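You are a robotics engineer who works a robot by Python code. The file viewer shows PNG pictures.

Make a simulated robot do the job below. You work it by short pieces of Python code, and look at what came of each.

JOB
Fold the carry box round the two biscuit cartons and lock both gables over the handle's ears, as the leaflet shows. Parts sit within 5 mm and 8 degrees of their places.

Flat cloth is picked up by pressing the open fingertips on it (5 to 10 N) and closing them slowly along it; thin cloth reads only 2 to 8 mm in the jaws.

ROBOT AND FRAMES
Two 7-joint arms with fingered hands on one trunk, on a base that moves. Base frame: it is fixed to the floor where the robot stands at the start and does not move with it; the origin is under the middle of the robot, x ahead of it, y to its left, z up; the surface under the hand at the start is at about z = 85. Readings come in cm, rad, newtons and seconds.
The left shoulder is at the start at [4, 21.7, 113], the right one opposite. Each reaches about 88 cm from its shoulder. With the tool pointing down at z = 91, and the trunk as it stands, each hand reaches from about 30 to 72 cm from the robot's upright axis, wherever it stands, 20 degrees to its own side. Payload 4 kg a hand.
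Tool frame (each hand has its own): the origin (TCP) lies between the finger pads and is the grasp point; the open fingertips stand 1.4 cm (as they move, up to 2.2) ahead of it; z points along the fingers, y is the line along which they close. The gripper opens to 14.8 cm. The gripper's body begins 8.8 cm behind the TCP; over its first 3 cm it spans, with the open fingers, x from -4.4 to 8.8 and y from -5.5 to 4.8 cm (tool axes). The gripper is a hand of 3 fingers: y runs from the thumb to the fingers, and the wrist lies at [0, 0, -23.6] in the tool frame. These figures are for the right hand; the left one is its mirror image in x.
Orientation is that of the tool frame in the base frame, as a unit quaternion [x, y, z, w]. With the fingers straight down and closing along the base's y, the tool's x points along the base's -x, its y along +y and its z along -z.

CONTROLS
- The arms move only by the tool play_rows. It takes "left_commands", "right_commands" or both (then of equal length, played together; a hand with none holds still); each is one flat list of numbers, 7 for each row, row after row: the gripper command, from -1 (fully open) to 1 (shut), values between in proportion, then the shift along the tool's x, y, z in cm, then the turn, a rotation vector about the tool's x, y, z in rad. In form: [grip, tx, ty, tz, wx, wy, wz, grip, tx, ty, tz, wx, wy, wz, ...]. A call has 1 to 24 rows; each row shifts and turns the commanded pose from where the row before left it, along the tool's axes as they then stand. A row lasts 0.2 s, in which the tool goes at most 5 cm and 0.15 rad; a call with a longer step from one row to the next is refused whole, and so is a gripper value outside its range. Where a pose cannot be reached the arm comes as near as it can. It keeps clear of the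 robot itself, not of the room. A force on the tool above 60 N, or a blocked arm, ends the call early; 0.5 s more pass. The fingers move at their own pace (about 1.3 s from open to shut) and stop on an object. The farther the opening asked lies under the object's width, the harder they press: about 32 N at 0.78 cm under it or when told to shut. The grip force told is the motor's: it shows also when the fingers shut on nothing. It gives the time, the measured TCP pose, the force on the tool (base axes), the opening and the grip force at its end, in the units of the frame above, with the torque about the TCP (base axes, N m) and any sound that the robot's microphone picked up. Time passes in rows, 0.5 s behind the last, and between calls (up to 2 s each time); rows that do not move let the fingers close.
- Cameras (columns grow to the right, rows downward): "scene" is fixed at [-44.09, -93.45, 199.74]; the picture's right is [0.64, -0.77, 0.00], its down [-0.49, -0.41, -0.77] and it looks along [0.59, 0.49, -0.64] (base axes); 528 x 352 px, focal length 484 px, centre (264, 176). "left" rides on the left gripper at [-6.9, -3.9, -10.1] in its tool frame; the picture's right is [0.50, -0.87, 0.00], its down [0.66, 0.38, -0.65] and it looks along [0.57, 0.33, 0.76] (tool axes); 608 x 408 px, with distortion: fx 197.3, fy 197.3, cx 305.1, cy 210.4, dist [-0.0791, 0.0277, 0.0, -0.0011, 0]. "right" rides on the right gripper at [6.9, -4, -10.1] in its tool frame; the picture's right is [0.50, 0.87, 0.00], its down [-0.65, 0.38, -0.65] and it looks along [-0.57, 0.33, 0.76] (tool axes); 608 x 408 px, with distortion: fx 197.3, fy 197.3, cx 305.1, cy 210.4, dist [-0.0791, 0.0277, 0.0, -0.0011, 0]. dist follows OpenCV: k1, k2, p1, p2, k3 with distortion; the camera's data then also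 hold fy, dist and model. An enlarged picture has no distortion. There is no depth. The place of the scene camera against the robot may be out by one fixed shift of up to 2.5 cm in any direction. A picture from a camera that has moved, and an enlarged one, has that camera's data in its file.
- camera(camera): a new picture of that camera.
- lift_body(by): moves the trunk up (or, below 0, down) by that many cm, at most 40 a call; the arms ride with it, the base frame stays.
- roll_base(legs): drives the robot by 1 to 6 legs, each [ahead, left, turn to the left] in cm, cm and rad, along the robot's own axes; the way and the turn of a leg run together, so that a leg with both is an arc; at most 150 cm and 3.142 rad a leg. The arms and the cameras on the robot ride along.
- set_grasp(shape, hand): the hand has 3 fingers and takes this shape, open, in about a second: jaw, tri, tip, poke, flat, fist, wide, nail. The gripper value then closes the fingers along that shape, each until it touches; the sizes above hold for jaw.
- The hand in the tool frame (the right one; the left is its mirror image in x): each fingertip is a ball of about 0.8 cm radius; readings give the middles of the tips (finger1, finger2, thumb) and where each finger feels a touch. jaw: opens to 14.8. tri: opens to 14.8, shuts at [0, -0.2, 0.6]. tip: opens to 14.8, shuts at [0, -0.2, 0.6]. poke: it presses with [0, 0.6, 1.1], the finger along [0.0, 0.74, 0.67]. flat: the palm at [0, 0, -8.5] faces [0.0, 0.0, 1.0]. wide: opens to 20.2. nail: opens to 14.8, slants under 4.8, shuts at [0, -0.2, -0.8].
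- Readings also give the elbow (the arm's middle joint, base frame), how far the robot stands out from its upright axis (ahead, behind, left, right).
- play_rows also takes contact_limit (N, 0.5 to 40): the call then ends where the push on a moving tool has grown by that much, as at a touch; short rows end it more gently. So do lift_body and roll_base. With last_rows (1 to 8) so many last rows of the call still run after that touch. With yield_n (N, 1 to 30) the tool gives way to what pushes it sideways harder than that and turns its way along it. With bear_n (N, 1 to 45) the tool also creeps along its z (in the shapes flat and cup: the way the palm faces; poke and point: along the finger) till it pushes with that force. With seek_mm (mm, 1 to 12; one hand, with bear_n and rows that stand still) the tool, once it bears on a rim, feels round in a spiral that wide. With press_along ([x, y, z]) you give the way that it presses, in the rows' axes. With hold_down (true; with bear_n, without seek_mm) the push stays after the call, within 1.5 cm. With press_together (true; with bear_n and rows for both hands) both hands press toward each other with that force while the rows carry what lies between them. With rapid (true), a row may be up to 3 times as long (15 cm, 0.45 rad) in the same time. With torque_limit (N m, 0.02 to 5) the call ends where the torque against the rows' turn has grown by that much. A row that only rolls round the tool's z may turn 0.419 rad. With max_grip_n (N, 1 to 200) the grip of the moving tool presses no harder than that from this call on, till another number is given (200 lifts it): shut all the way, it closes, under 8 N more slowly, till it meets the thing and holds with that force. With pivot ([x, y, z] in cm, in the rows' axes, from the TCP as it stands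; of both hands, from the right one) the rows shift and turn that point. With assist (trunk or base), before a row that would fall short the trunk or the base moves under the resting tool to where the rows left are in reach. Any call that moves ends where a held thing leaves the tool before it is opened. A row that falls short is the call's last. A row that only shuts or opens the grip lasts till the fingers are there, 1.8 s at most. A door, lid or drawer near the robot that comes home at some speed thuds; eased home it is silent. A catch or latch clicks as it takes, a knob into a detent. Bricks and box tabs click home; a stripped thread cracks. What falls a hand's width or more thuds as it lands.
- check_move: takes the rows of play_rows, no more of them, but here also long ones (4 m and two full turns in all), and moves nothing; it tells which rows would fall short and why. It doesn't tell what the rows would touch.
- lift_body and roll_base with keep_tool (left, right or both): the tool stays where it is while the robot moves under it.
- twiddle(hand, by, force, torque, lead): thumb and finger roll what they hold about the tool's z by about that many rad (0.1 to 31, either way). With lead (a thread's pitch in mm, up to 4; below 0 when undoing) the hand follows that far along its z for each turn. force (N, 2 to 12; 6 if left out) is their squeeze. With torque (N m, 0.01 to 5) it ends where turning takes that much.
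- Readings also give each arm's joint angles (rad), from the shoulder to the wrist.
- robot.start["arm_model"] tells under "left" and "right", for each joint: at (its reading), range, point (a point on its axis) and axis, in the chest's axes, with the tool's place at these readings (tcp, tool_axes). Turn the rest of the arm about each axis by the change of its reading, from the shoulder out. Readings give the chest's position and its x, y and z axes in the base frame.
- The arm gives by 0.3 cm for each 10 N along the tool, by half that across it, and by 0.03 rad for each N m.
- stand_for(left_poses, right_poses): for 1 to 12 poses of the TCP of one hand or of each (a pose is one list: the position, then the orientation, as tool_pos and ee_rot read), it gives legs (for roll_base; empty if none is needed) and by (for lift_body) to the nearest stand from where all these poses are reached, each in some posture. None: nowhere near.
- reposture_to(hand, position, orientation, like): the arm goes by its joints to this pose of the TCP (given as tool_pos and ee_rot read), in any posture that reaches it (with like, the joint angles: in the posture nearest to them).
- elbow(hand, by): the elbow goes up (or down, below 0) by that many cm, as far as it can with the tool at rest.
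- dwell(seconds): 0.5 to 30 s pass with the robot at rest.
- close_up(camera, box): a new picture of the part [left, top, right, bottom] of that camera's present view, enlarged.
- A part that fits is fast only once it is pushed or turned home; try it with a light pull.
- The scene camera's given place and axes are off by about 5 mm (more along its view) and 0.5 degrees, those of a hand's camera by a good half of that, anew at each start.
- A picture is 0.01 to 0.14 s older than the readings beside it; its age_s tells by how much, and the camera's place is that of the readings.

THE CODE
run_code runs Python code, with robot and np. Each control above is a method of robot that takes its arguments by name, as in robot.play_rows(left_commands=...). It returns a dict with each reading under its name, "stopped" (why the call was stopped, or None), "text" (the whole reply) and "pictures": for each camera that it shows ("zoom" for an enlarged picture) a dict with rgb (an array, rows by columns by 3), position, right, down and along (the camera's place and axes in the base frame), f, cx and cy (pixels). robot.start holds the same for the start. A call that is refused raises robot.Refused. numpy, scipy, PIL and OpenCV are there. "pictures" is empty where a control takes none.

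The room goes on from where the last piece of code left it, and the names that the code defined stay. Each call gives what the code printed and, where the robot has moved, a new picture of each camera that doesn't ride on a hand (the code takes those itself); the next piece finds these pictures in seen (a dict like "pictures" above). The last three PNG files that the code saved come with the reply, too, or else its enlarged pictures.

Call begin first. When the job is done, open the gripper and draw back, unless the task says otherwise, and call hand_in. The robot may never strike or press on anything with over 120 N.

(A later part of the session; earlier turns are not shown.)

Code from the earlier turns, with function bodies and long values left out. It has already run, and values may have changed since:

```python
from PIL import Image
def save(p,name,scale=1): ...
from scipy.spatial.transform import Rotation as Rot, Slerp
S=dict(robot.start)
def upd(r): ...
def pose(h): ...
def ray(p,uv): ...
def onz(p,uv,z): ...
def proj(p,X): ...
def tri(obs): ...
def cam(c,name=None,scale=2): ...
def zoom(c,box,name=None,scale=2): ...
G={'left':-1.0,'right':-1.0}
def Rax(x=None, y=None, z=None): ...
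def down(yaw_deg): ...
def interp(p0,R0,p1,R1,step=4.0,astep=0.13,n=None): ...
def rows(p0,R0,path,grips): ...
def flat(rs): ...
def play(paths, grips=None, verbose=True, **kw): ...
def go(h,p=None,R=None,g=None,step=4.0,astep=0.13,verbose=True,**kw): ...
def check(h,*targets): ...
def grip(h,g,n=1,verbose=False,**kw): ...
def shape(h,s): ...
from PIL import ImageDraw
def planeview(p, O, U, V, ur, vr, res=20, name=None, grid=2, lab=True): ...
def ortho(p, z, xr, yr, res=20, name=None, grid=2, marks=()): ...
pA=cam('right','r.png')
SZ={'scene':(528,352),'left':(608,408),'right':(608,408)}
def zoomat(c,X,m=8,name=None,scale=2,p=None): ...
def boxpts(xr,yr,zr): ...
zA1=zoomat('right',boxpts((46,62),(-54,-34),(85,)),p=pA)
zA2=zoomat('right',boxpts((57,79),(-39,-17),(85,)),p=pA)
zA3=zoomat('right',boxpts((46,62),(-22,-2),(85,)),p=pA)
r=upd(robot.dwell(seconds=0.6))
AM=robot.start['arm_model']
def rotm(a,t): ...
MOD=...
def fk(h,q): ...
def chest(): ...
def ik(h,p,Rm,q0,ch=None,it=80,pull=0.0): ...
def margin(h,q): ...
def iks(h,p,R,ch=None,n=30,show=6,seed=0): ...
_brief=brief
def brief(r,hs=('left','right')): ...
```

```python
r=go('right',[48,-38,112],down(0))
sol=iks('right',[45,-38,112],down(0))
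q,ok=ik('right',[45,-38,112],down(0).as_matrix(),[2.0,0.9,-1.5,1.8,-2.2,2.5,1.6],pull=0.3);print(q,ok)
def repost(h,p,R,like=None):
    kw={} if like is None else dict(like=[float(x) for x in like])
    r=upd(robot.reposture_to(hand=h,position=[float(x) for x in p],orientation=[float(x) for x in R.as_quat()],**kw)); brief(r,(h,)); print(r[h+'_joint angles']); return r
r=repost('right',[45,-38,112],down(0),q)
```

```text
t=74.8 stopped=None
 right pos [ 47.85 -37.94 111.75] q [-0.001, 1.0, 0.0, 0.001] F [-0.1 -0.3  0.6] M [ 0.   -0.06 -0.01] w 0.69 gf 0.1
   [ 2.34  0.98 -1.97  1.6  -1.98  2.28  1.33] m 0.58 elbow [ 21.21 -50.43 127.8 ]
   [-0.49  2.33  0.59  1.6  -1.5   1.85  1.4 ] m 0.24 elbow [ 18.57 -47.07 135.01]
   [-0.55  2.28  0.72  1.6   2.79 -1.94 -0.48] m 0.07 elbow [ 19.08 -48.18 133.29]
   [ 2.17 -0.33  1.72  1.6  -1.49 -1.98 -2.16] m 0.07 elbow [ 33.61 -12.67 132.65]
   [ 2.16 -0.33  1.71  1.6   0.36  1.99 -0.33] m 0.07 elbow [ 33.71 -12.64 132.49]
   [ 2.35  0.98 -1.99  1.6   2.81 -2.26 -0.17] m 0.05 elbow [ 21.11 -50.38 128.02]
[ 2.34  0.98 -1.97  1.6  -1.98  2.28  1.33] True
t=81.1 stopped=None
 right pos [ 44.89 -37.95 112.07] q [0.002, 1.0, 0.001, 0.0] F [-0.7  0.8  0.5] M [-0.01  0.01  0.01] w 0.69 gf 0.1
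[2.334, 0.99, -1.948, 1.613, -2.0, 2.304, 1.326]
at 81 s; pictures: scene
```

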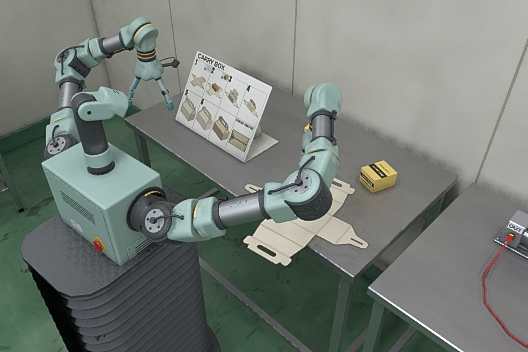

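```python
r=go('right',[61.5,-43.5,93],down(0))
r=go('right',[61.5,-43.5,87.5],down(0))
r=go('right',[61.5,-43.5,85.5],down(0),step=0.1,contact_limit=2)
r=upd(robot.dwell(seconds=0.6)); print(r['right_tool_pos'],r['right_mean force'],r['right_fingertips'])
pB=cam('right','r.png')
```

```text
t=83.9 stopped=None
 right pos [ 61.55 -43.48  92.85] q [0.001, 1.0, 0.0, 0.0] F [-0.6  0.1 -0.1] M [-0.05 -0.01  0.01] w 0.69 gf 0.0
t=85.0 stopped=None
 right pos [ 61.91 -43.37  87.58] q [-0.003, 1.0, 0.0, -0.002] F [ 0.7 -0.5  0. ] M [ 0.    0.03 -0.02] w 0.69 gf 0.0
t=88.5 stopped=stopped in row 15 (right hand): the force on the tool changed by as much as was asked; the commanded pose now lies on the row's line, as far along as the tool got
 right pos [ 61.32 -43.7   86.5 ] q [-0.002, 1.0, -0.001, -0.001] F [-1.  -0.1  1.7] M [ 0.01  0.02 -0.04] w 0.69 gf 0.1
 right_touch: [None, None, [-0.19, -1.15, 1.53]]
  ! stopped in row 15 (right hand): the force on the tool changed by as much as was asked; the commanded pose now lies on the row's line, as far along as the tool got
[61.34, -43.68, 86.48] [-0.27, -0.38, 0.45] [[1.03, 0.61, 0.61], [-1.05, 0.59, 0.58], [-0.01, -1.11, 0.57]]
at 89 s; pictures: scene, r.png
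```

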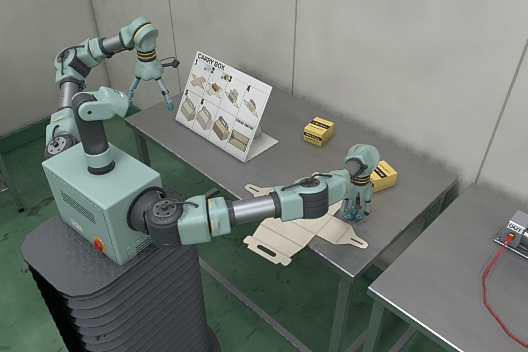

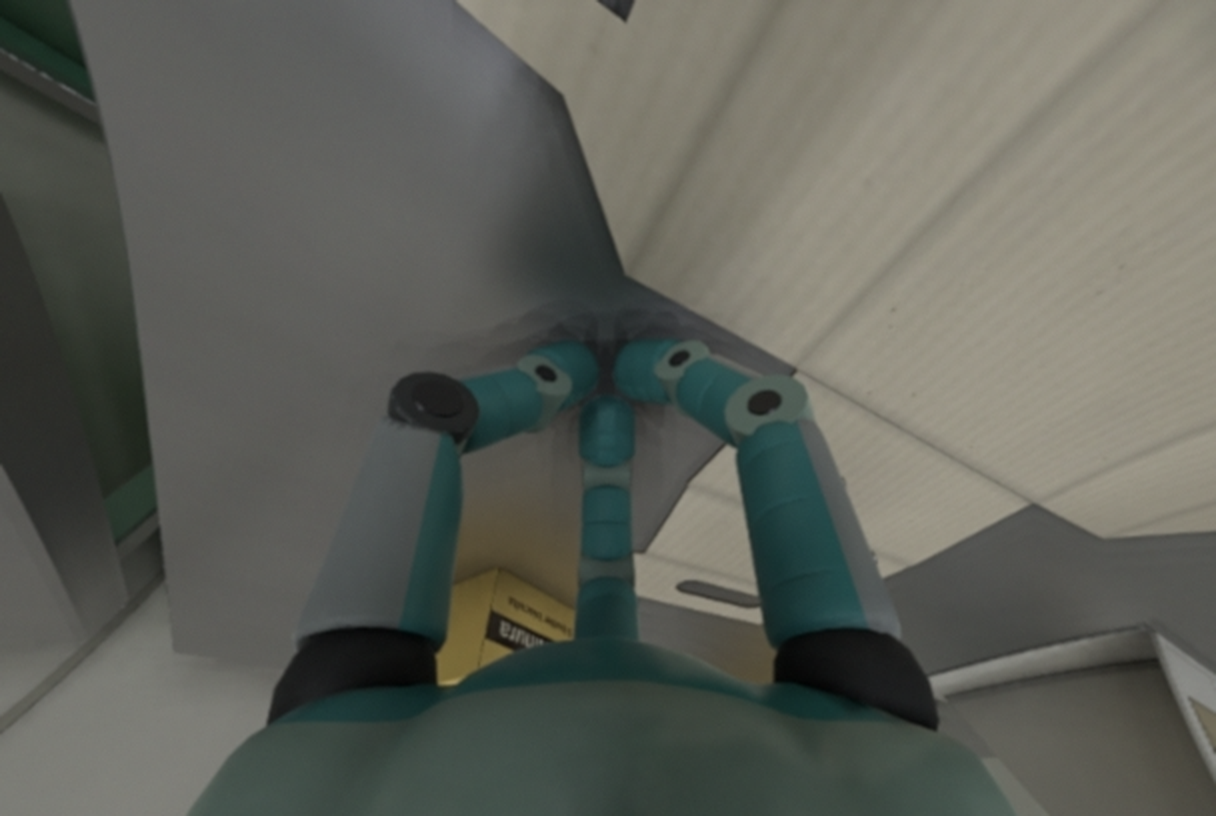

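```python
print(onz(pB,(625/2,274/2),85.15),onz(pB,(797/2,371/2),85.15),onz(pB,(562/2,95/2),85.15),onz(pB,(1032/2,504/2),85.15))
CMD={h:pose(h) for h in('left','right')}
def sync(h=None):
    for k in ([h] if h else ['left','right']): CMD[k]=pose(k)
def settle(t=0.5):
    return upd(robot.dwell(seconds=t))
def play(paths,grips=None,verbose=True,**kw):
    R_={}
    for h,path in paths.items():
        g=(grips or {}).get(h,G[h])
        if np.isscalar(g): g=[g]*len(path)
        R_[h]=rows(*CMD[h],path,g); G[h]=g[-1]
    n=len(next(iter(R_.values())));bad=False
    for i in range(0,n,24):
        r=upd(robot.play_rows(**{h+'_commands':flat(R_[h][i:i+24]) for h in R_},**kw))
        if r['stopped'] or 'out of reach' in r['text'] or 'short by' in r['text']: bad=True;break
    for h in paths:
        if bad or 'bear_n' in kw or 'yield_n' in kw: sync(h)
        else: CMD[h]=paths[h][-1]
    if verbose or bad: brief(r,tuple(paths))
    r['bad']=bad
    return r
def go(h,p=None,R=None,g=None,step=4.0,astep=0.13,verbose=True,**kw):
    p0,R0=CMD[h]
    p=p0 if p is None else np.array(p,float); R=R0 if R is None else R
    return play({h:interp(p0,R0,p,R,step,astep)},None if g is None else {h:g},verbose,**kw)
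def fix(h):
    # settle, then take the measured pose as the truth and go to the wanted pose again
    settle(0.5);p,R=CMD[h];sync(h);e=p-CMD[h][0]
    r=go(h,p,R,verbose=False);settle(0.5);print('fix',h,e,'->',p-pose(h)[0],(R.inv()*pose(h)[1]).magnitude());return r
_repost=repost
def repost(h,p,R,like=None):
    r=_repost(h,p,R,like);CMD[h]=(np.array(p,float),R);return r
r=go('right',[60,-40,100],down(0),g=-1)
r=go('right',[68,-36,112],Rot.from_euler('y',-15,degrees=True)*down(0));settle()
pC=cam('right','r.png')
zC1=zoomat('right',boxpts((76,90),(-48,-34),(85,91)),p=pC,name='a.png')
zC2=zoomat('right',boxpts((86,99),(-14,-3),(85,91)),p=pC,name='b.png')
```

```text
[ 57.99 -45.04  85.15] [ 57.78 -37.96  85.15] [ 55.1  -48.54  85.15] [ 57.09 -21.1   85.15]
t=91.0 stopped=None
 right pos [ 60.02 -39.72 100.08] q [0.003, 1.0, 0.0, 0.0] F [-0.4 -0.4 -0.1] M [ 0.02 -0.03 -0.03] w 14.64 gf 0.1
t=93.1 stopped=None
 right pos [ 67.97 -35.86 112.14] q [0.001, 0.992, 0.0, 0.129] F [ 0.3 -0.4  0. ] M [ 0.    0.01 -0.01] w 14.64 gf 0.1
at 94 s; pictures: scene, r.png, a.png, b.png
```

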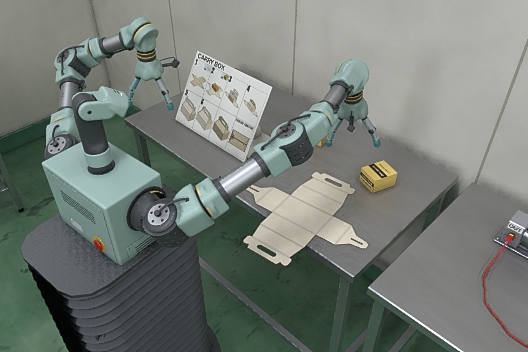

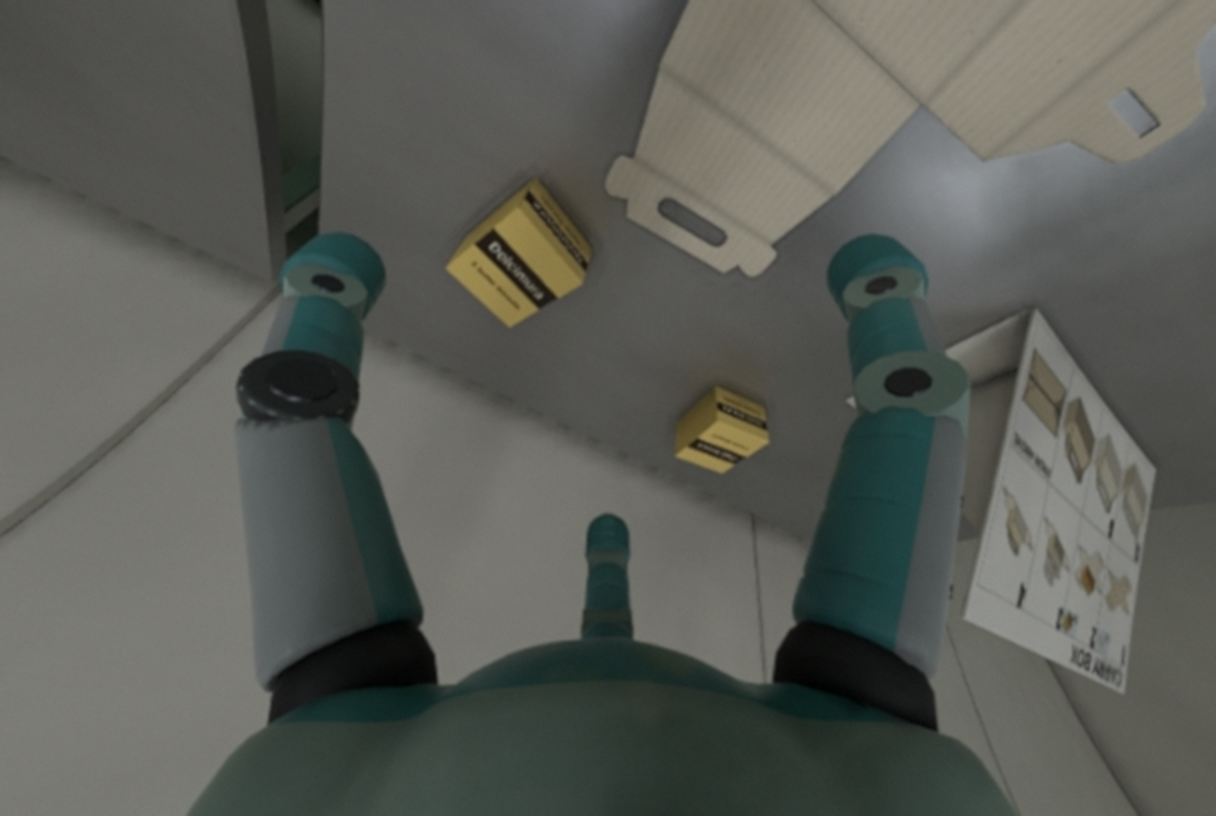

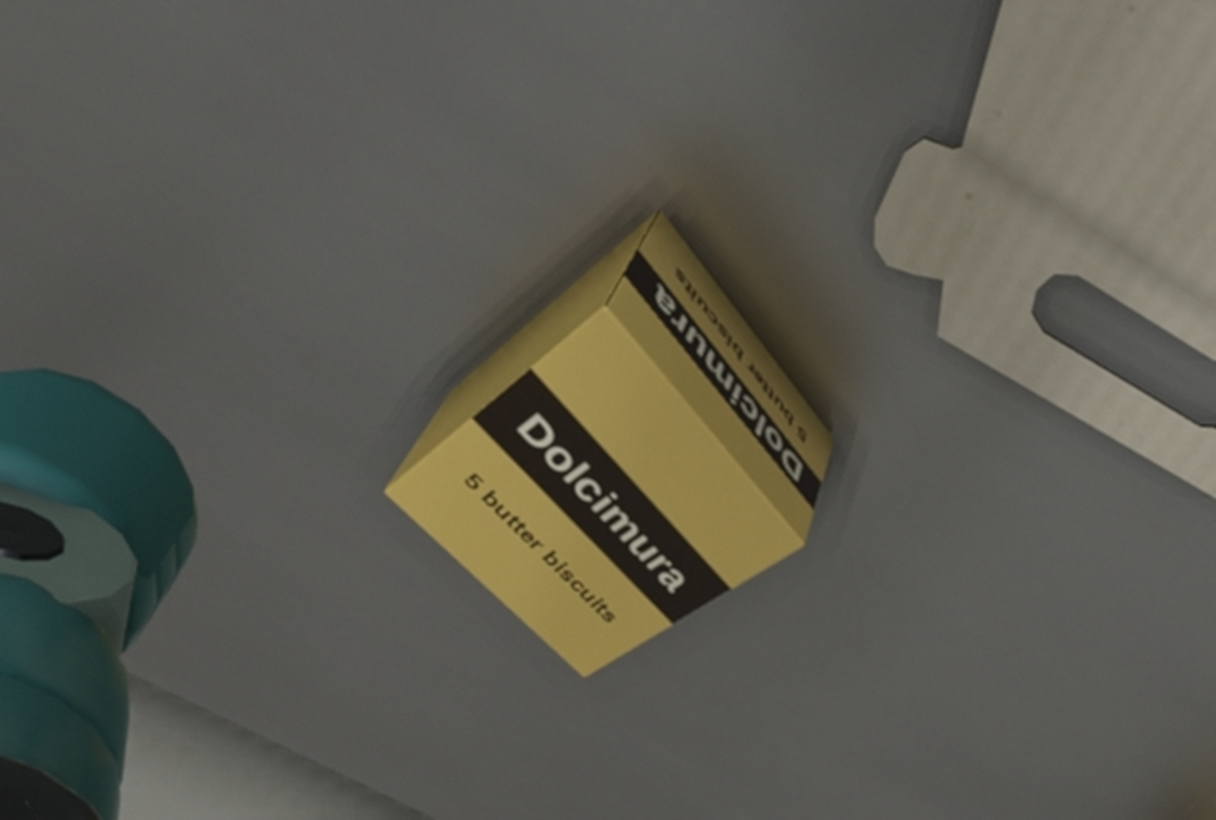

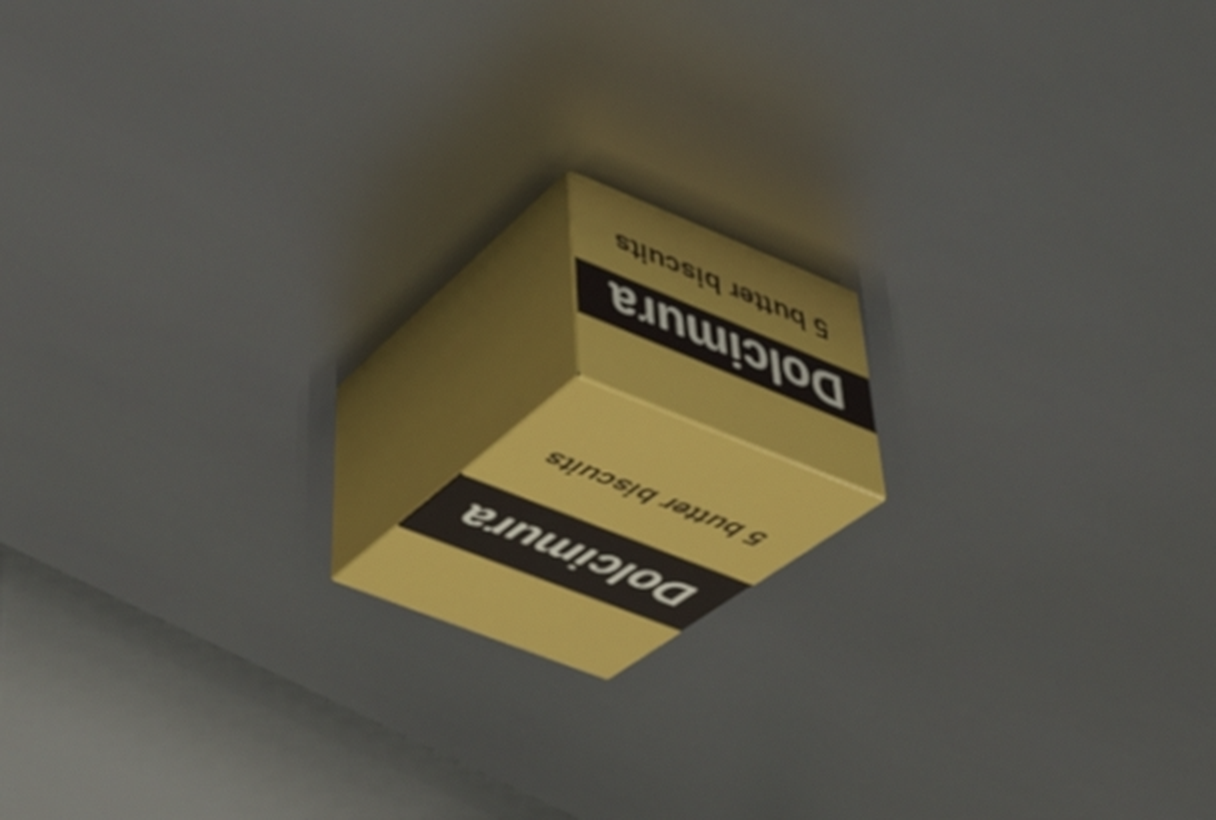

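```python
from scipy.optimize import least_squares
def ccorner(c,sx,sy,sz,dims,z0=85.0):
    a=c[2];return np.array([c[0]+np.cos(a)*sx*dims[0]/2-np.sin(a)*sy*dims[1]/2,c[1]+np.sin(a)*sx*dims[0]/2+np.cos(a)*sy*dims[1]/2,z0+sz*dims[2]])
def fitcarton(obs,c0,dims=None,z0=85.0):
    def f(x):
        d=x[3:] if dims is None else dims
        return np.concatenate([proj(p,ccorner(x[:3],*s,d,z0))[0]-np.array(uv)/2 for p,s,uv in obs])
    s=least_squares(f,list(c0)+([9.7,8,6] if dims is None else []))
    print('c',s.x[:2],'deg %.1f'%np.degrees(s.x[2]),s.x[3:],'rms',np.sqrt(np.mean(s.fun**2)));return s.x
o1=[(zC1,(-1,-1,0),(659,211)),(zC1,(-1,1,0),(833,437)),(zC1,(-1,-1,1),(607,306)),(zC1,(-1,1,1),(804,546)),(zC1,(1,-1,1),(385,491)),(zC1,(1,1,1),(585,678))]
o2=[(zC2,(-1,-1,0),(568,172)),(zC2,(-1,1,0),(857,292)),(zC2,(-1,-1,1),(580,375)),(zC2,(-1,1,1),(886,498)),(zC2,(1,-1,1),(332,579)),(zC2,(1,1,1),(608,680)),(zC2,(1,-1,0),(338,385))]
c1=fitcarton(o1,[83,-41,-0.4]);c2=fitcarton(o2,[92,-8,0.1])
ps=cam('scene')
a=zoom('scene',[0,150,400,352],'a.png')
print([onz(pC,np.array(v)/2,85) for v in [(322,10),(318,220),(390,343),(600,440),(790,530),(1035,310),(847,402)]])
```

```text
c [ 82.62 -40.77] deg -24.8 [9.69 7.95 5.7 ] rms 0.6448786603786616
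c [92.42 -8.41] deg 5.3 [9.75 7.96 5.75] rms 0.7141197045961927
[array([ 74.26, -59.13,  85.  ]), array([ 92.21, -60.84,  85.  ]), array([107.04, -52.55,  85.  ]), array([109.24, -18.82,  85.  ]), array([113.54,  30.81,  85.  ]), array([60.66,  4.15, 85.  ]), array([79.94,  2.55, 85.  ])]
at 94 s; pictures: a.png
```

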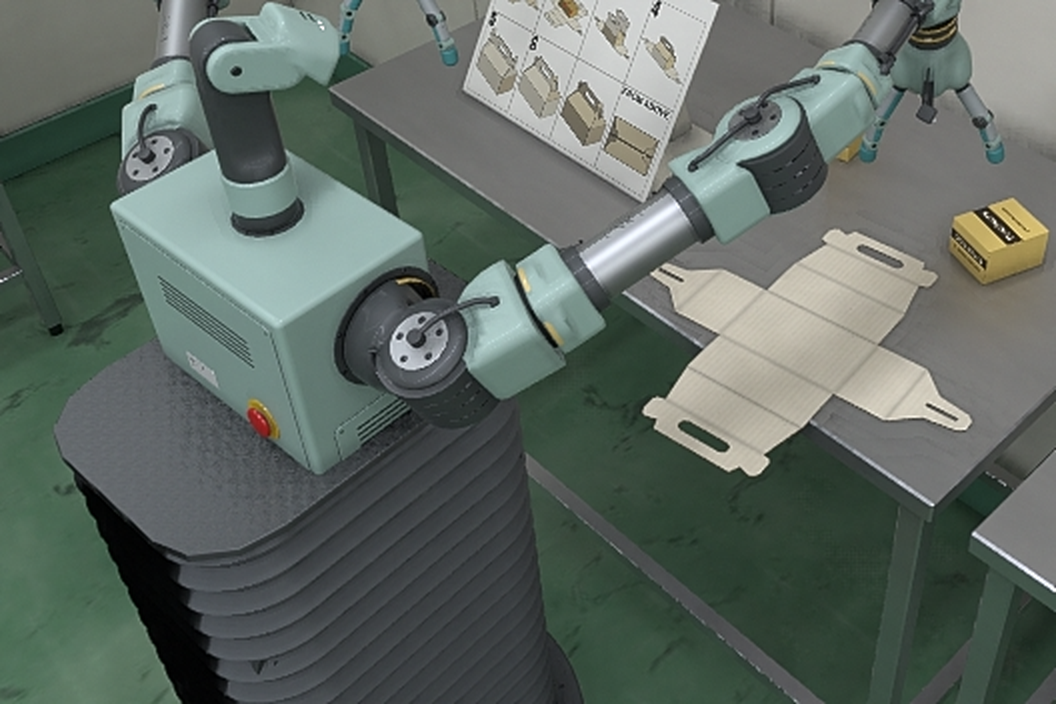

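```python
off=np.array([-2.06,-1.8,0])
for z in (95,98,101):
    print(z,[(onz(a,np.array(v)/2,z)+off)[:2] for v in [(54,432),(70,395),(115,362),(190,556),(245,553),(140,535),(518,402),(440,262)]])
print('rail',[(onz(a,np.array(v)/2,z)+off) for z in (20,30,40) for v in [(528,468),(790,700)]])
print('edge',[(onz(a,np.array(v)/2,85)+off) for v in [(332,82),(930,505),(622,290)]])
def chest_at(x,y,th,z=113): return np.array([x+0.4*np.cos(th),y+0.4*np.sin(th),z]),Rot.from_euler('z',th).as_matrix()
for st in [(8,2,0.9),(10,5,1.2),(12,8,1.2)]:
    print(st)
    ch=chest_at(*st)
    for nm,p,yaw in [('c1',[82.6,-40.8,88.5],-25),('c2',[92.4,-8.4,88.5],185),('c2',[92.4,-8.4,88.5],5),('box',[52,-26,88.5],182)]:
        print(nm);iks('right',p,down(yaw),ch,n=12,show=1)
```

```text
95 [array([-19.65,  17.91]), array([-15.66,  21.67]), array([-9.64, 22.52]), array([-19.42,  -7.58]), array([-15.72, -11.44]), array([-21.19,  -1.51]), array([ 15.74, -17.49]), array([26.05,  7.25])]
98 [array([-20.41,  14.67]), array([-16.54,  18.32]), array([-10.68,  19.14]), array([-20.18, -10.09]), array([-16.59, -13.84]), array([-21.9,  -4.2]), array([ 13.96, -19.72]), array([23.98,  4.31])]
101 [array([-21.16,  11.43]), array([-17.41,  14.97]), array([-11.73,  15.77]), array([-20.95, -12.6 ]), array([-17.46, -16.24]), array([-22.62,  -6.88]), array([ 12.19, -21.94]), array([21.91,  1.38])]
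rail [array([49.93, 25.08, 20.  ]), array([ 43.64, -38.68,  20.  ]), array([44.58, 18.39, 30.  ]), array([ 38.64, -41.83,  30.  ]), array([39.24, 11.69, 40.  ]), array([ 33.65, -44.98,  40.  ])]
edge [array([51.78, 65.14, 85.  ]), array([ 40.42, -56.9 ,  85.  ]), array([44.76, -6.02, 85.  ])]
(8, 2, 0.9)
c1
   [ 0.47  1.66 -0.97  0.47 -1.61  1.71  1.19] m 0.44 elbow [ 56.86 -30.21 114.66]
c2
c2
box
   [ 2.05  0.62  1.63  2.39 -1.25 -1.23 -0.22] m 0.12 elbow [ 61.49  -3.68 125.95]
(10, 5, 1.2)
c1
c2
   [ 0.45  1.76 -1.    0.82 -1.53  1.56 -1.86] m 0.79 elbow [ 65.39 -12.72 117.74]
c2
   [ 0.47  1.76 -1.01  0.82 -1.54  1.57  1.28] m 0.79 elbow [ 65.37 -12.78 117.67]
box
   [ 2.09  1.2   1.26  2.26 -1.13 -1.57 -0.3 ] m 0.25 elbow [ 67.53  -3.83 119.05]
(12, 8, 1.2)
c1
c2
   [ 1.76  1.    1.69  0.96 -1.31 -1.68  1.26] m 0.88 elbow [ 70.     7.83 116.01]
c2
   [ 1.74  1.    1.68  0.96 -1.28 -1.7  -1.88] m 0.88 elbow [ 70.01   7.92 115.67]
box
   [ 2.1   1.32  1.19  2.21 -1.09 -1.65 -0.32] m 0.30 elbow [ 69.1   -4.52 117.29]
at 94 s; pictures: none, as the robot has not moved
```

```python
r=go('right',[62,-36,108],down(0))
r=go('left',[35,28,112],down(0))
def drive(x,y,th,keep=None):
    x0,y0,t0=S['robot x, y, heading']
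    # arc leg: displacement given along own axes; solve for an arc that ends at the target
    d=Rot.from_euler('z',-t0).apply([x-x0,y-y0,0])[:2]
    kw={} if keep is None else dict(keep_tool=keep)
    legs=[]
    if np.linalg.norm(d)>0.3: legs.append([float(d[0]),float(d[1]),0.0])
    if abs(th-t0)>0.01: legs.append([0.0,0.0,float(th-t0)])
    r=upd(robot.roll_base(legs=legs,**kw));brief(r);r=settle();sync();print(S['robot x, y, heading'],S['stands out']);return r
r=drive(8,0,0.95,keep='right')
print(S['right_joint angles'],S['right_elbow'])
```

```text
t=94.9 stopped=None
 right pos [ 62.12 -35.75 108.14] q [0.005, 1.0, 0.0, 0.001] F [-0.6  0.3  0.4] M [0.04 0.   0.  ] w 14.64 gf 0.0
t=96.0 stopped=None
 left pos [ 34.71  27.98 111.87] q [-0.001, 1.0, 0.0, 0.0] F [1.1 0.5 0. ] M [ 0.03  0.01 -0.01] w 14.80 gf 0.1
t=101.8 stopped=None
 left pos [ 29.36  39.16 111.9 ] q [-0.198, 0.98, 0.002, 0.0] F [ 0.2 -0.9  0. ] M [0.01 0.   0.01] w 14.80 gf 0.1
 right pos [ 62.46 -35.28 107.96] q [-0.002, 1.0, -0.002, 0.002] F [ 0.1  0.1 -0.2] M [0.02 0.01 0.02] w 14.64 gf 0.0
  ! cut short: leg 2
[8.16, 0.08, 0.39] [45.8, 27.6, 57.7, 63.5]
[2.597, 1.353, -2.183, 1.628, -2.372, 2.545, 1.192] [40.0, -48.45, 120.69]
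at 102 s; pictures: scene
```

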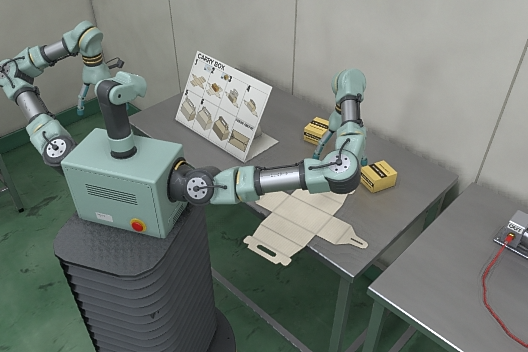

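```python
def tilt(ax,deg): return Rot.from_euler(ax,deg,degrees=True)
for st in [(14,-1,0.39),(14,0,0.5)]:
    print(st)
    ch=chest_at(*st)
    for nm,p,R in [('c1',[81.8,-42.4,88.3],down(-25)),('c2',[92.6,-10.2,88.3],down(5)*tilt('y',-12)),('c2',[92.6,-10.2,88.3],down(5)*tilt('y',-18)),('c2up',[92.6,-10.2,97],down(5)*tilt('y',-18)),('box',[52,-27.6,88.5],down(2.5)*tilt('y',-18)),('box',[52,-35.8,88.5],down(2.5))]:
        q,ok=ik('right',p,R.as_matrix(),[1.7,0.9,-1.8,1.4,-2,1.8,1.45],ch,pull=0.4);print(nm,ok,q,'%.2f'%margin('right',q),R.apply([0,0,1]),ch[1]@fk('right',q)[2][3]+ch[0])
```

```text
(14, -1, 0.39)
c1 True [ 1.64  1.17 -1.75  0.93 -2.04  1.8   1.58] 0.81 [ 0.  0. -1.] [ 53.93 -43.23 113.73]
c2 True [ 1.6   0.55 -1.77  0.72 -1.95  1.53  1.6 ] 0.68 [ 0.21  0.02 -0.98] [ 62.5  -22.46 113.61]
c2 True [ 1.61  0.65 -1.77  0.95 -2.03  1.41  1.81] 0.80 [ 0.31  0.03 -0.95] [ 62.04 -25.97 113.74]
c2up True [ 1.77  0.63 -1.8   0.93 -2.01  1.57  1.71] 0.76 [ 0.31  0.03 -0.95] [ 61.68 -25.68 118.61]
box False [ 1.19  1.79 -1.39  2.51 -2.5   1.62  2.46] 0.00 [ 0.31  0.01 -0.95] [ 35.47 -54.85 115.5 ]
box True [ 0.91  1.91 -1.14  2.38 -2.02  1.53  1.98] 0.14 [ 0.  0. -1.] [ 33.09 -54.83 119.94]
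(14, 0, 0.5)
c1 True [ 1.6   1.37 -1.66  1.   -2.12  1.84  1.55] 0.75 [ 0.  0. -1.] [ 53.89 -42.99 113.11]
c2 True [ 1.62  0.79 -1.77  0.94 -2.01  1.53  1.7 ] 0.80 [ 0.21  0.02 -0.98] [ 63.76 -24.78 113.93]
c2 True [ 1.61  0.87 -1.75  1.12 -2.1   1.43  1.87] 0.76 [ 0.31  0.03 -0.95] [ 63.08 -27.47 113.7 ]
c2up True [ 1.8   0.85 -1.8   1.1  -2.08  1.6   1.76] 0.77 [ 0.31  0.03 -0.95] [ 62.75 -27.25 118.37]
box False [ 1.33  2.06 -1.57  2.51 -2.47  1.53  2.38] 0.00 [ 0.31  0.01 -0.95] [ 31.86 -53.39 116.43]
box True [ 0.96  2.12 -1.32  2.38 -1.95  1.37  1.94] 0.13 [ 0.  0. -1.] [ 32.17 -52.1  123.13]
at 102 s; pictures: none, as the robot has not moved
```

```python
r=go('right',[68,-25,104],down(0))
r=drive(14.5,-1,0.39)
Rg2=down(5.3)*tilt('y',-11)
def carton_grasp(c,R,dy=-1.85,z=87.9):
    # TCP so that the tips' plane centre is over the carton centre shifted toward the thumb
    a=c[2];return np.array([c[0]-np.sin(a)*dy,c[1]+np.cos(a)*dy,z])-R.apply([0,0,0.6])
pg=carton_grasp(c2,Rg2);print(pg)
r=go('right',pg+[-2,0,11],Rg2);settle()
print(S['right_joint angles'])
pD=cam('right','r.png')
zD=zoomat('right',[ccorner(c2[:3],sx,sy,sz,c2[3:]) for sx in(-1,1) for sy in(-1,1) for sz in(0,1)],p=pD,name='a.png')
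print(2*proj(zD,[ccorner(c2[:3],sx,sy,sz,c2[3:]) for sx in(-1,1) for sy in(-1,1) for sz in(0,1)]))
```

```text
t=104.6 stopped=None
 right pos [ 68.01 -24.81 104.14] q [-0.001, 1.0, 0.001, 0.0] F [0.3 0.3 0.4] M [-0.01  0.    0.01] w 14.64 gf 0.1
t=106.6 stopped=None
 left pos [ 35.6   38.32 111.9 ] q [-0.198, 0.98, 0.001, 0.0] F [ 0.4  0.1 -0.2] M [-0.03  0.02  0.03] w 14.80 gf 0.1
 right pos [ 74.3  -25.83 104.15] q [-0.001, 1.0, 0.0, 0.0] F [-0.3  0.3 -0.1] M [0.01 0.   0.01] w 14.64 gf 0.1
[14.35, -0.85, 0.398] [55.0, 27.6, 57.7, 60.6]
[ 92.48 -10.26  88.49]
t=108.9 stopped=None
 right pos [ 90.39 -10.1   99.53] q [-0.047, 0.994, 0.006, 0.095] F [0.6 0.1 0.1] M [0. 0. 0.] w 14.64 gf 0.1
[1.82, 0.621, -1.77, 0.897, -2.046, 1.798, 1.573]
[[549.69  59.64]
 [518.23 178.16]
 [885.08 301.7 ]
 [925.29 451.78]
 [345.37 474.16]
 [290.2  624.17]
 [619.68 621.14]
 [610.25 776.99]]
at 109 s; pictures: scene, r.png, a.png
```

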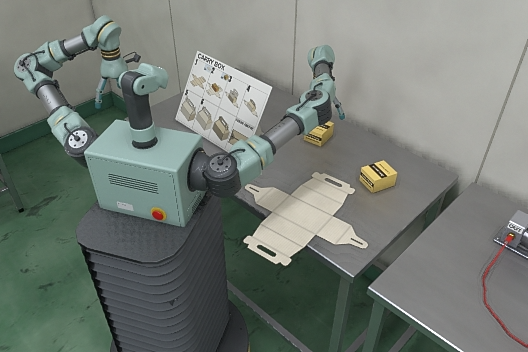

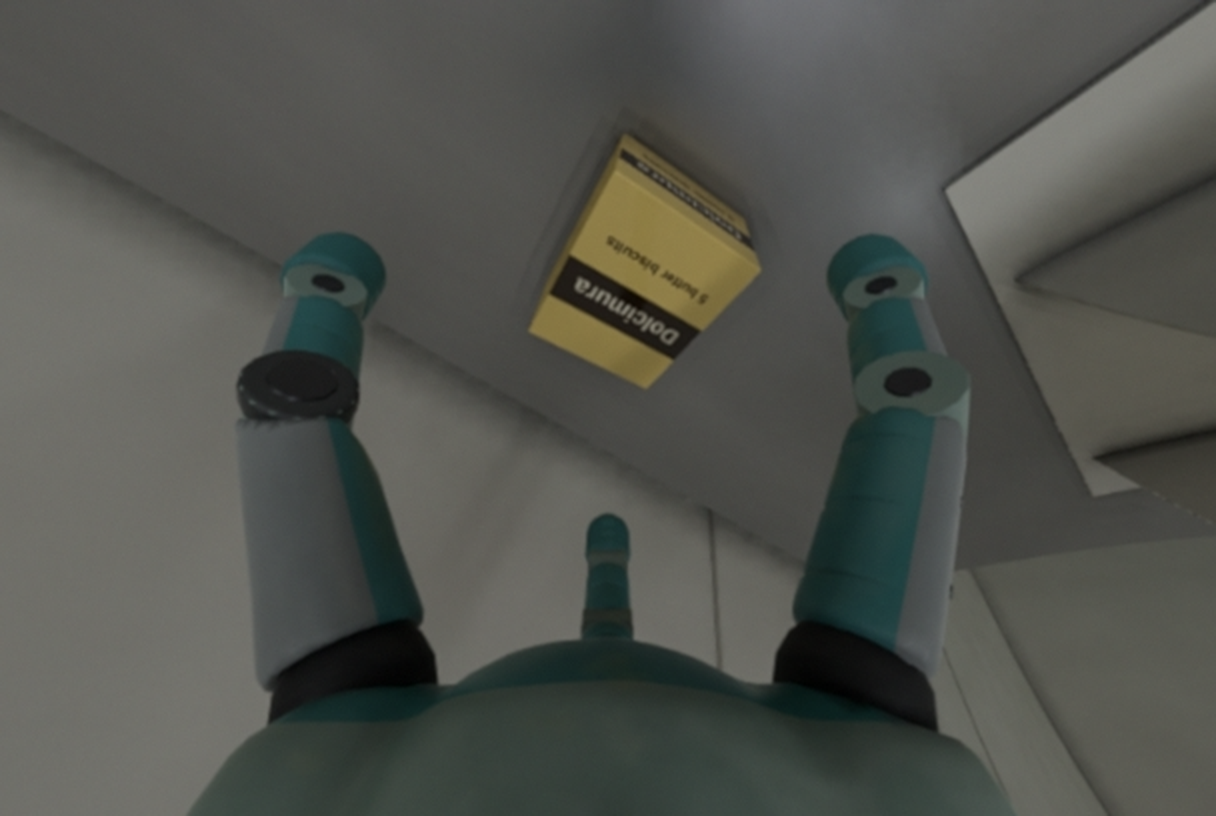

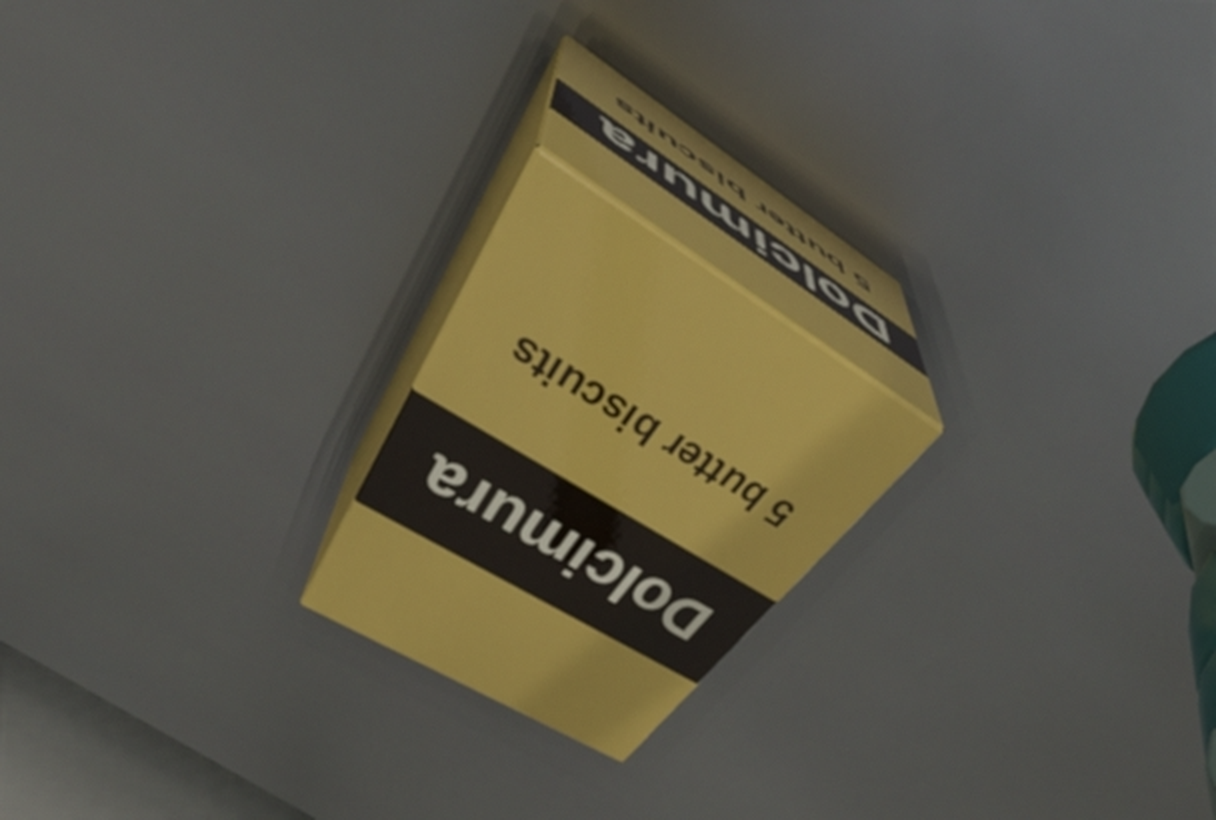

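```python
DIM=np.array([9.7,7.95,5.72])
o=[(zD,(-1,-1,0),(567,35)),(zD,(-1,1,0),(897,276)),(zD,(-1,-1,1),(539,148)),(zD,(-1,1,1),(943,429)),(zD,(1,-1,1),(301,602)),(zD,(1,1,1),(623,762))]
fitcarton(o,c2[:3]);c2=fitcarton(o,c2[:3],DIM)
Rg2=down(np.degrees(c2[2]))*tilt('y',-11)
pg=carton_grasp(c2,Rg2);print(pg)
r=go('right',pg+[0,0,6],Rg2,step=2);fix('right')
r=go('right',pg,Rg2,step=0.5,contact_limit=4)
if not r['bad']:
    r=grip('right',1,verbose=True,max_grip_n=10)
    print(r['text'])
pE=cam('right','r.png')
```

```text
c [91.82 -8.51] deg 5.1 [9.51 7.79 5.84] rms 0.7248708629843342
c [91.92 -8.45] deg 5.2 [] rms 1.6169650014448615
[ 91.98 -10.31  88.49]
t=110.9 stopped=None
 right pos [ 91.95 -10.28  94.43] q [-0.047, 0.994, 0.005, 0.096] F [-0.2  0.   0.2] M [ 0.02 -0.04  0.  ] w 14.64 gf 0.1
fix right [ 0.04 -0.03  0.05] -> [-0.1   0.07  0.01] 0.004113122847213225
t=114.6 stopped=stopped in row 8 (right hand): the force on the tool changed by as much as was asked; the commanded pose now lies on the row's line, as far along as the tool got
 right pos [ 92.14 -10.51  92.06] q [-0.043, 0.994, -0.001, 0.096] F [0.6 0.6 1.9] M [-0.18  0.   -0.03] w 14.71 gf 0.0
 right_touch: [None, None, [0.37, -8.48, 1.17]]
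  ! stopped in row 8 (right hand): the force on the tool changed by as much as was asked; the commanded pose now lies on the row's line, as far along as the tool got
at 115 s; pictures: scene, r.png
```

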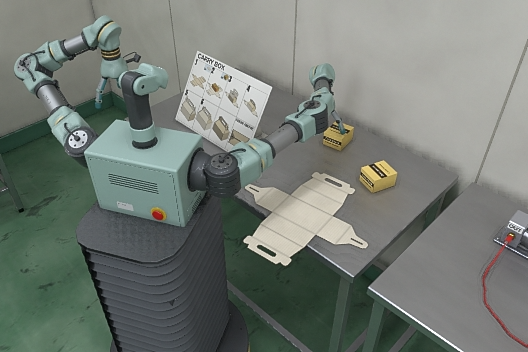

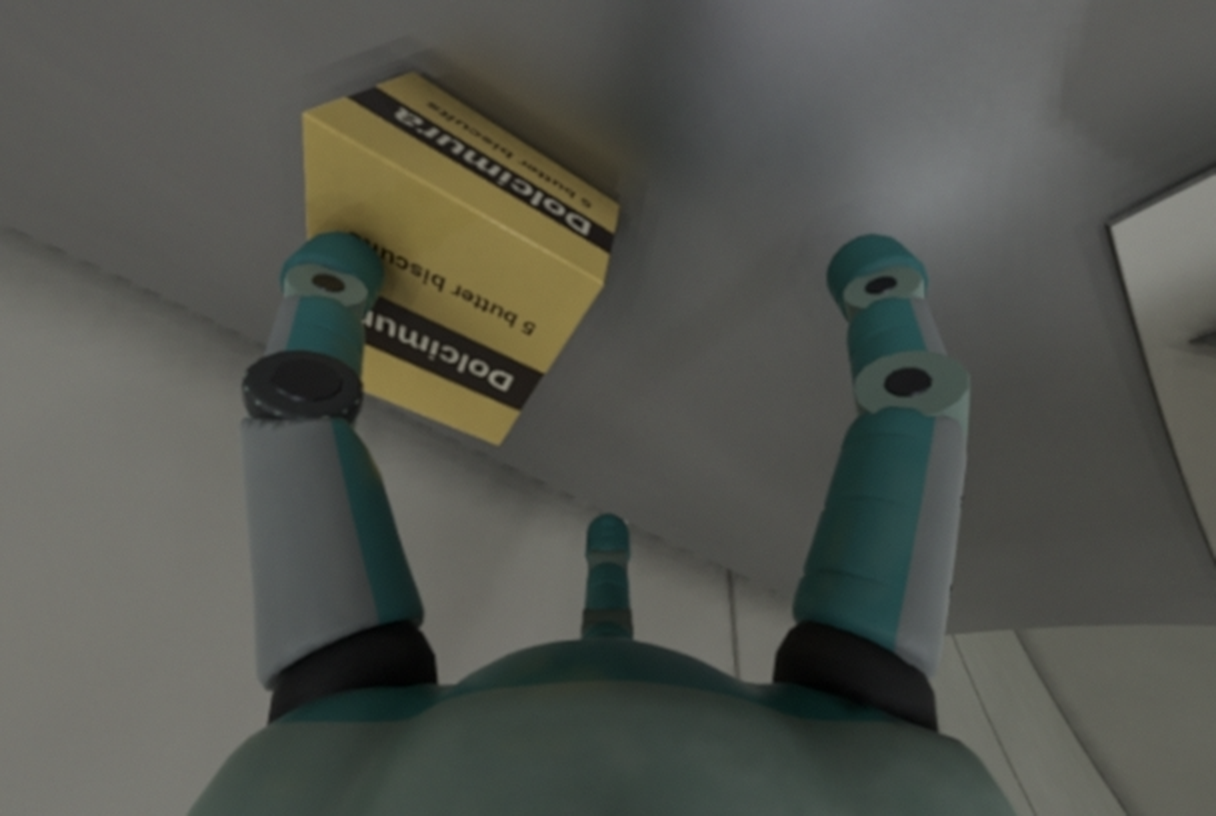

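```python
r=go('right',[91,-12,99],Rg2,step=2)
r=go('right',[90,-19,99.5],Rg2);settle()
pD=cam('right','r.png')
g=[onz(pE,np.array(v)/2,90.72) for v in [(304,112),(604,283),(499,444)]];print(g)
cc=np.r_[((g[0]+g[2])/2)[:2],c2[2]];print(cc)
zD=zoomat('right',[ccorner(cc,sx,sy,sz,DIM) for sx in(-1,1) for sy in(-1,1) for sz in(0,1)],p=pD,name='a.png')
print(2*proj(zD,[ccorner(cc,sx,sy,sz,DIM) for sx in(-1,1) for sy in(-1,1) for sz in(0,1)]))
```

```text
t=116.0 stopped=None
 right pos [ 90.89 -11.8   98.84] q [-0.047, 0.994, 0.009, 0.095] F [-0.3  0.   0.4] M [ 0.02 -0.01  0.01] w 14.71 gf 0.0
t=117.1 stopped=None
 right pos [ 90.01 -18.92  99.3 ] q [-0.047, 0.994, 0.01, 0.094] F [-0.9 -0.7  0.7] M [-0.01  0.03 -0.03] w 14.71 gf 0.1
[array([ 89.85, -20.3 ,  90.72]), array([ 89.31, -12.55,  90.72]), array([ 98.83, -11.9 ,  90.72])]
[ 94.34 -16.1    0.09]
[[552.6   64.79]
 [518.59 223.37]
 [901.32 293.1 ]
 [933.34 471.36]
 [345.32 452.11]
 [290.2  623.92]
 [635.33 596.82]
 [624.09 771.03]]
at 118 s; pictures: scene, r.png, a.png
```

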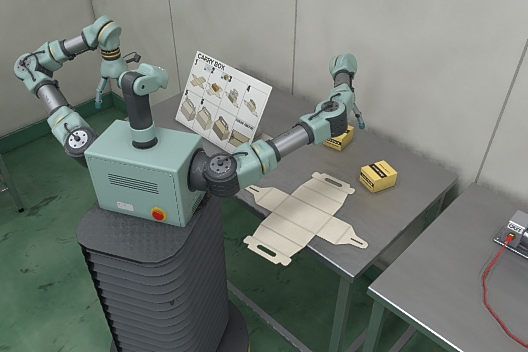

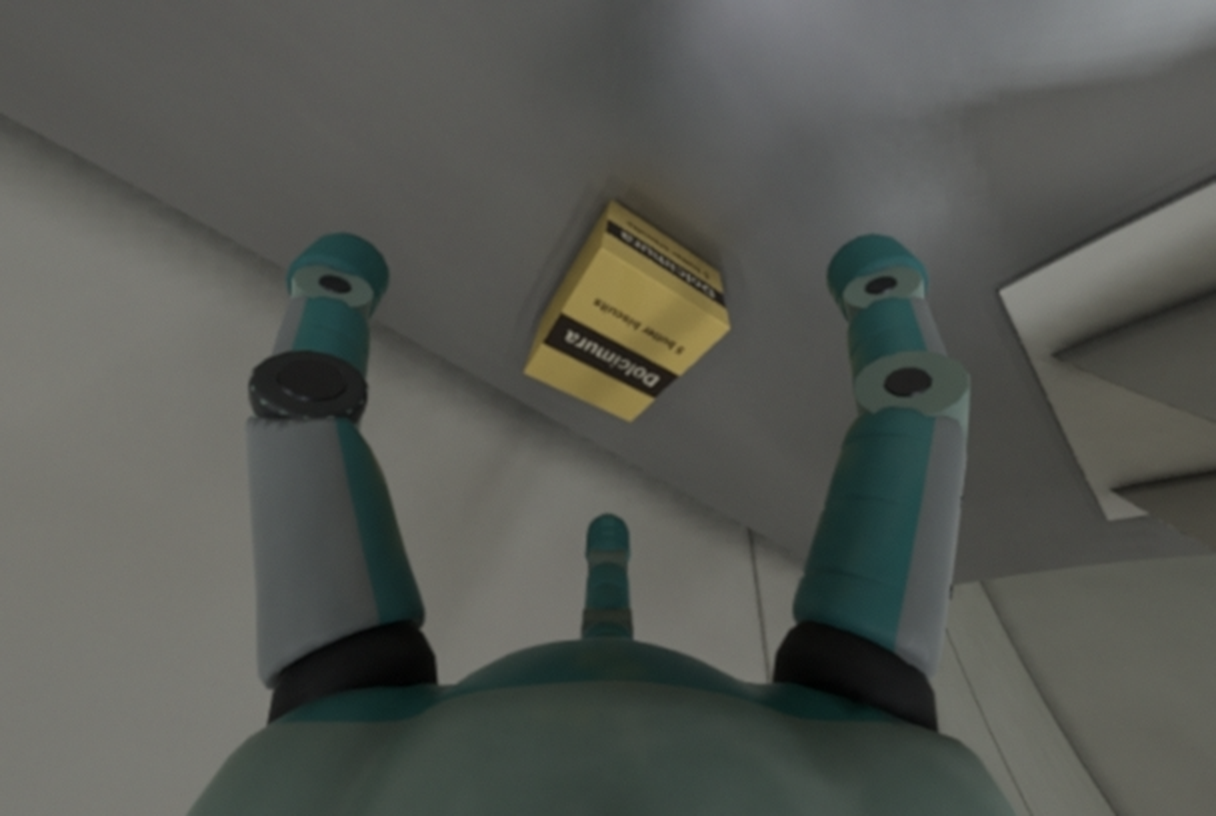

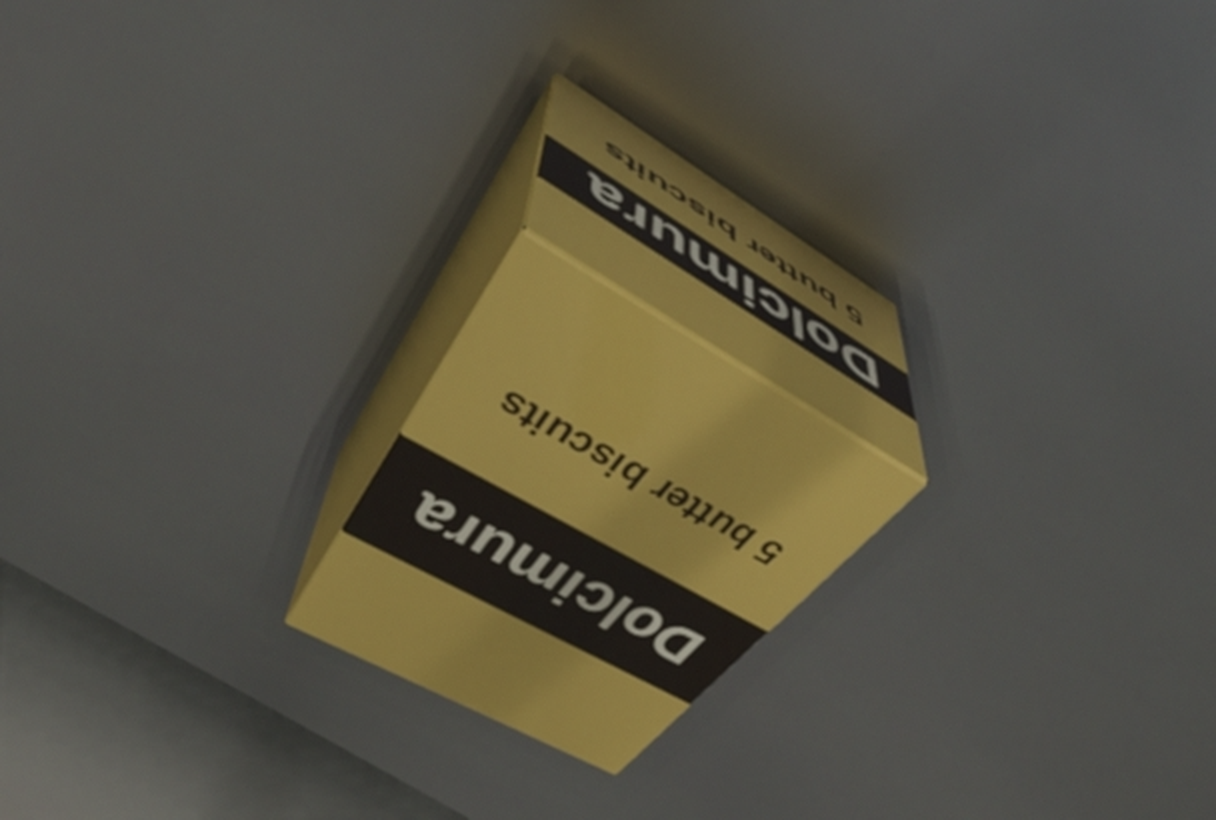

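```python
o=[(zD,(-1,-1,0),(554,71)),(zD,(-1,1,0),(894,301)),(zD,(-1,-1,1),(524,228)),(zD,(-1,1,1),(928,481)),(zD,(1,-1,1),(286,622)),(zD,(1,1,1),(616,774))]
c2=fitcarton(o,cc);DIM=np.array([9.6,7.85,5.8])
Rg2=down(np.degrees(c2[2]))*tilt('y',-12)
pg=carton_grasp(c2,Rg2);print(pg)
r=go('right',pg+[0,0,6],Rg2,step=2);settle(1.0)
def overlay(p,polys,name,scale=2,col=(255,0,0)):
    im=Image.fromarray(np.asarray(p['rgb']).astype(np.uint8));im=im.resize((im.width*scale,im.height*scale),Image.LANCZOS);d=ImageDraw.Draw(im)
    for poly in polys:
        P=np.array(poly,float);Q=np.vstack([np.linspace(P[i],P[i+1],6) for i in range(len(P)-1)])
        d.line([tuple(u) for u in proj(p,Q)*scale],fill=col)
    im.save(name)
def ctop(c,z0=85.0): return [ccorner(c[:3],sx,sy,1,DIM,z0) for sx,sy in[(-1,-1),(1,-1),(1,1),(-1,1),(-1,-1)]]
overlay(cam('right'),[ctop(c2)],'r.png')
```

```text
c [ 94.44 -16.11] deg 4.1 [9.66 7.9  5.73] rms 0.6085378744084491
[ 94.45 -17.97  88.49]
t=119.0 stopped=None
 right pos [ 94.46 -17.91  94.47] q [-0.037, 0.994, 0.009, 0.103] F [ 0.3 -0.4 -0.2] M [ 0.    0.02 -0.01] w 14.71 gf 0.1
at 120 s; pictures: scene, r.png
```

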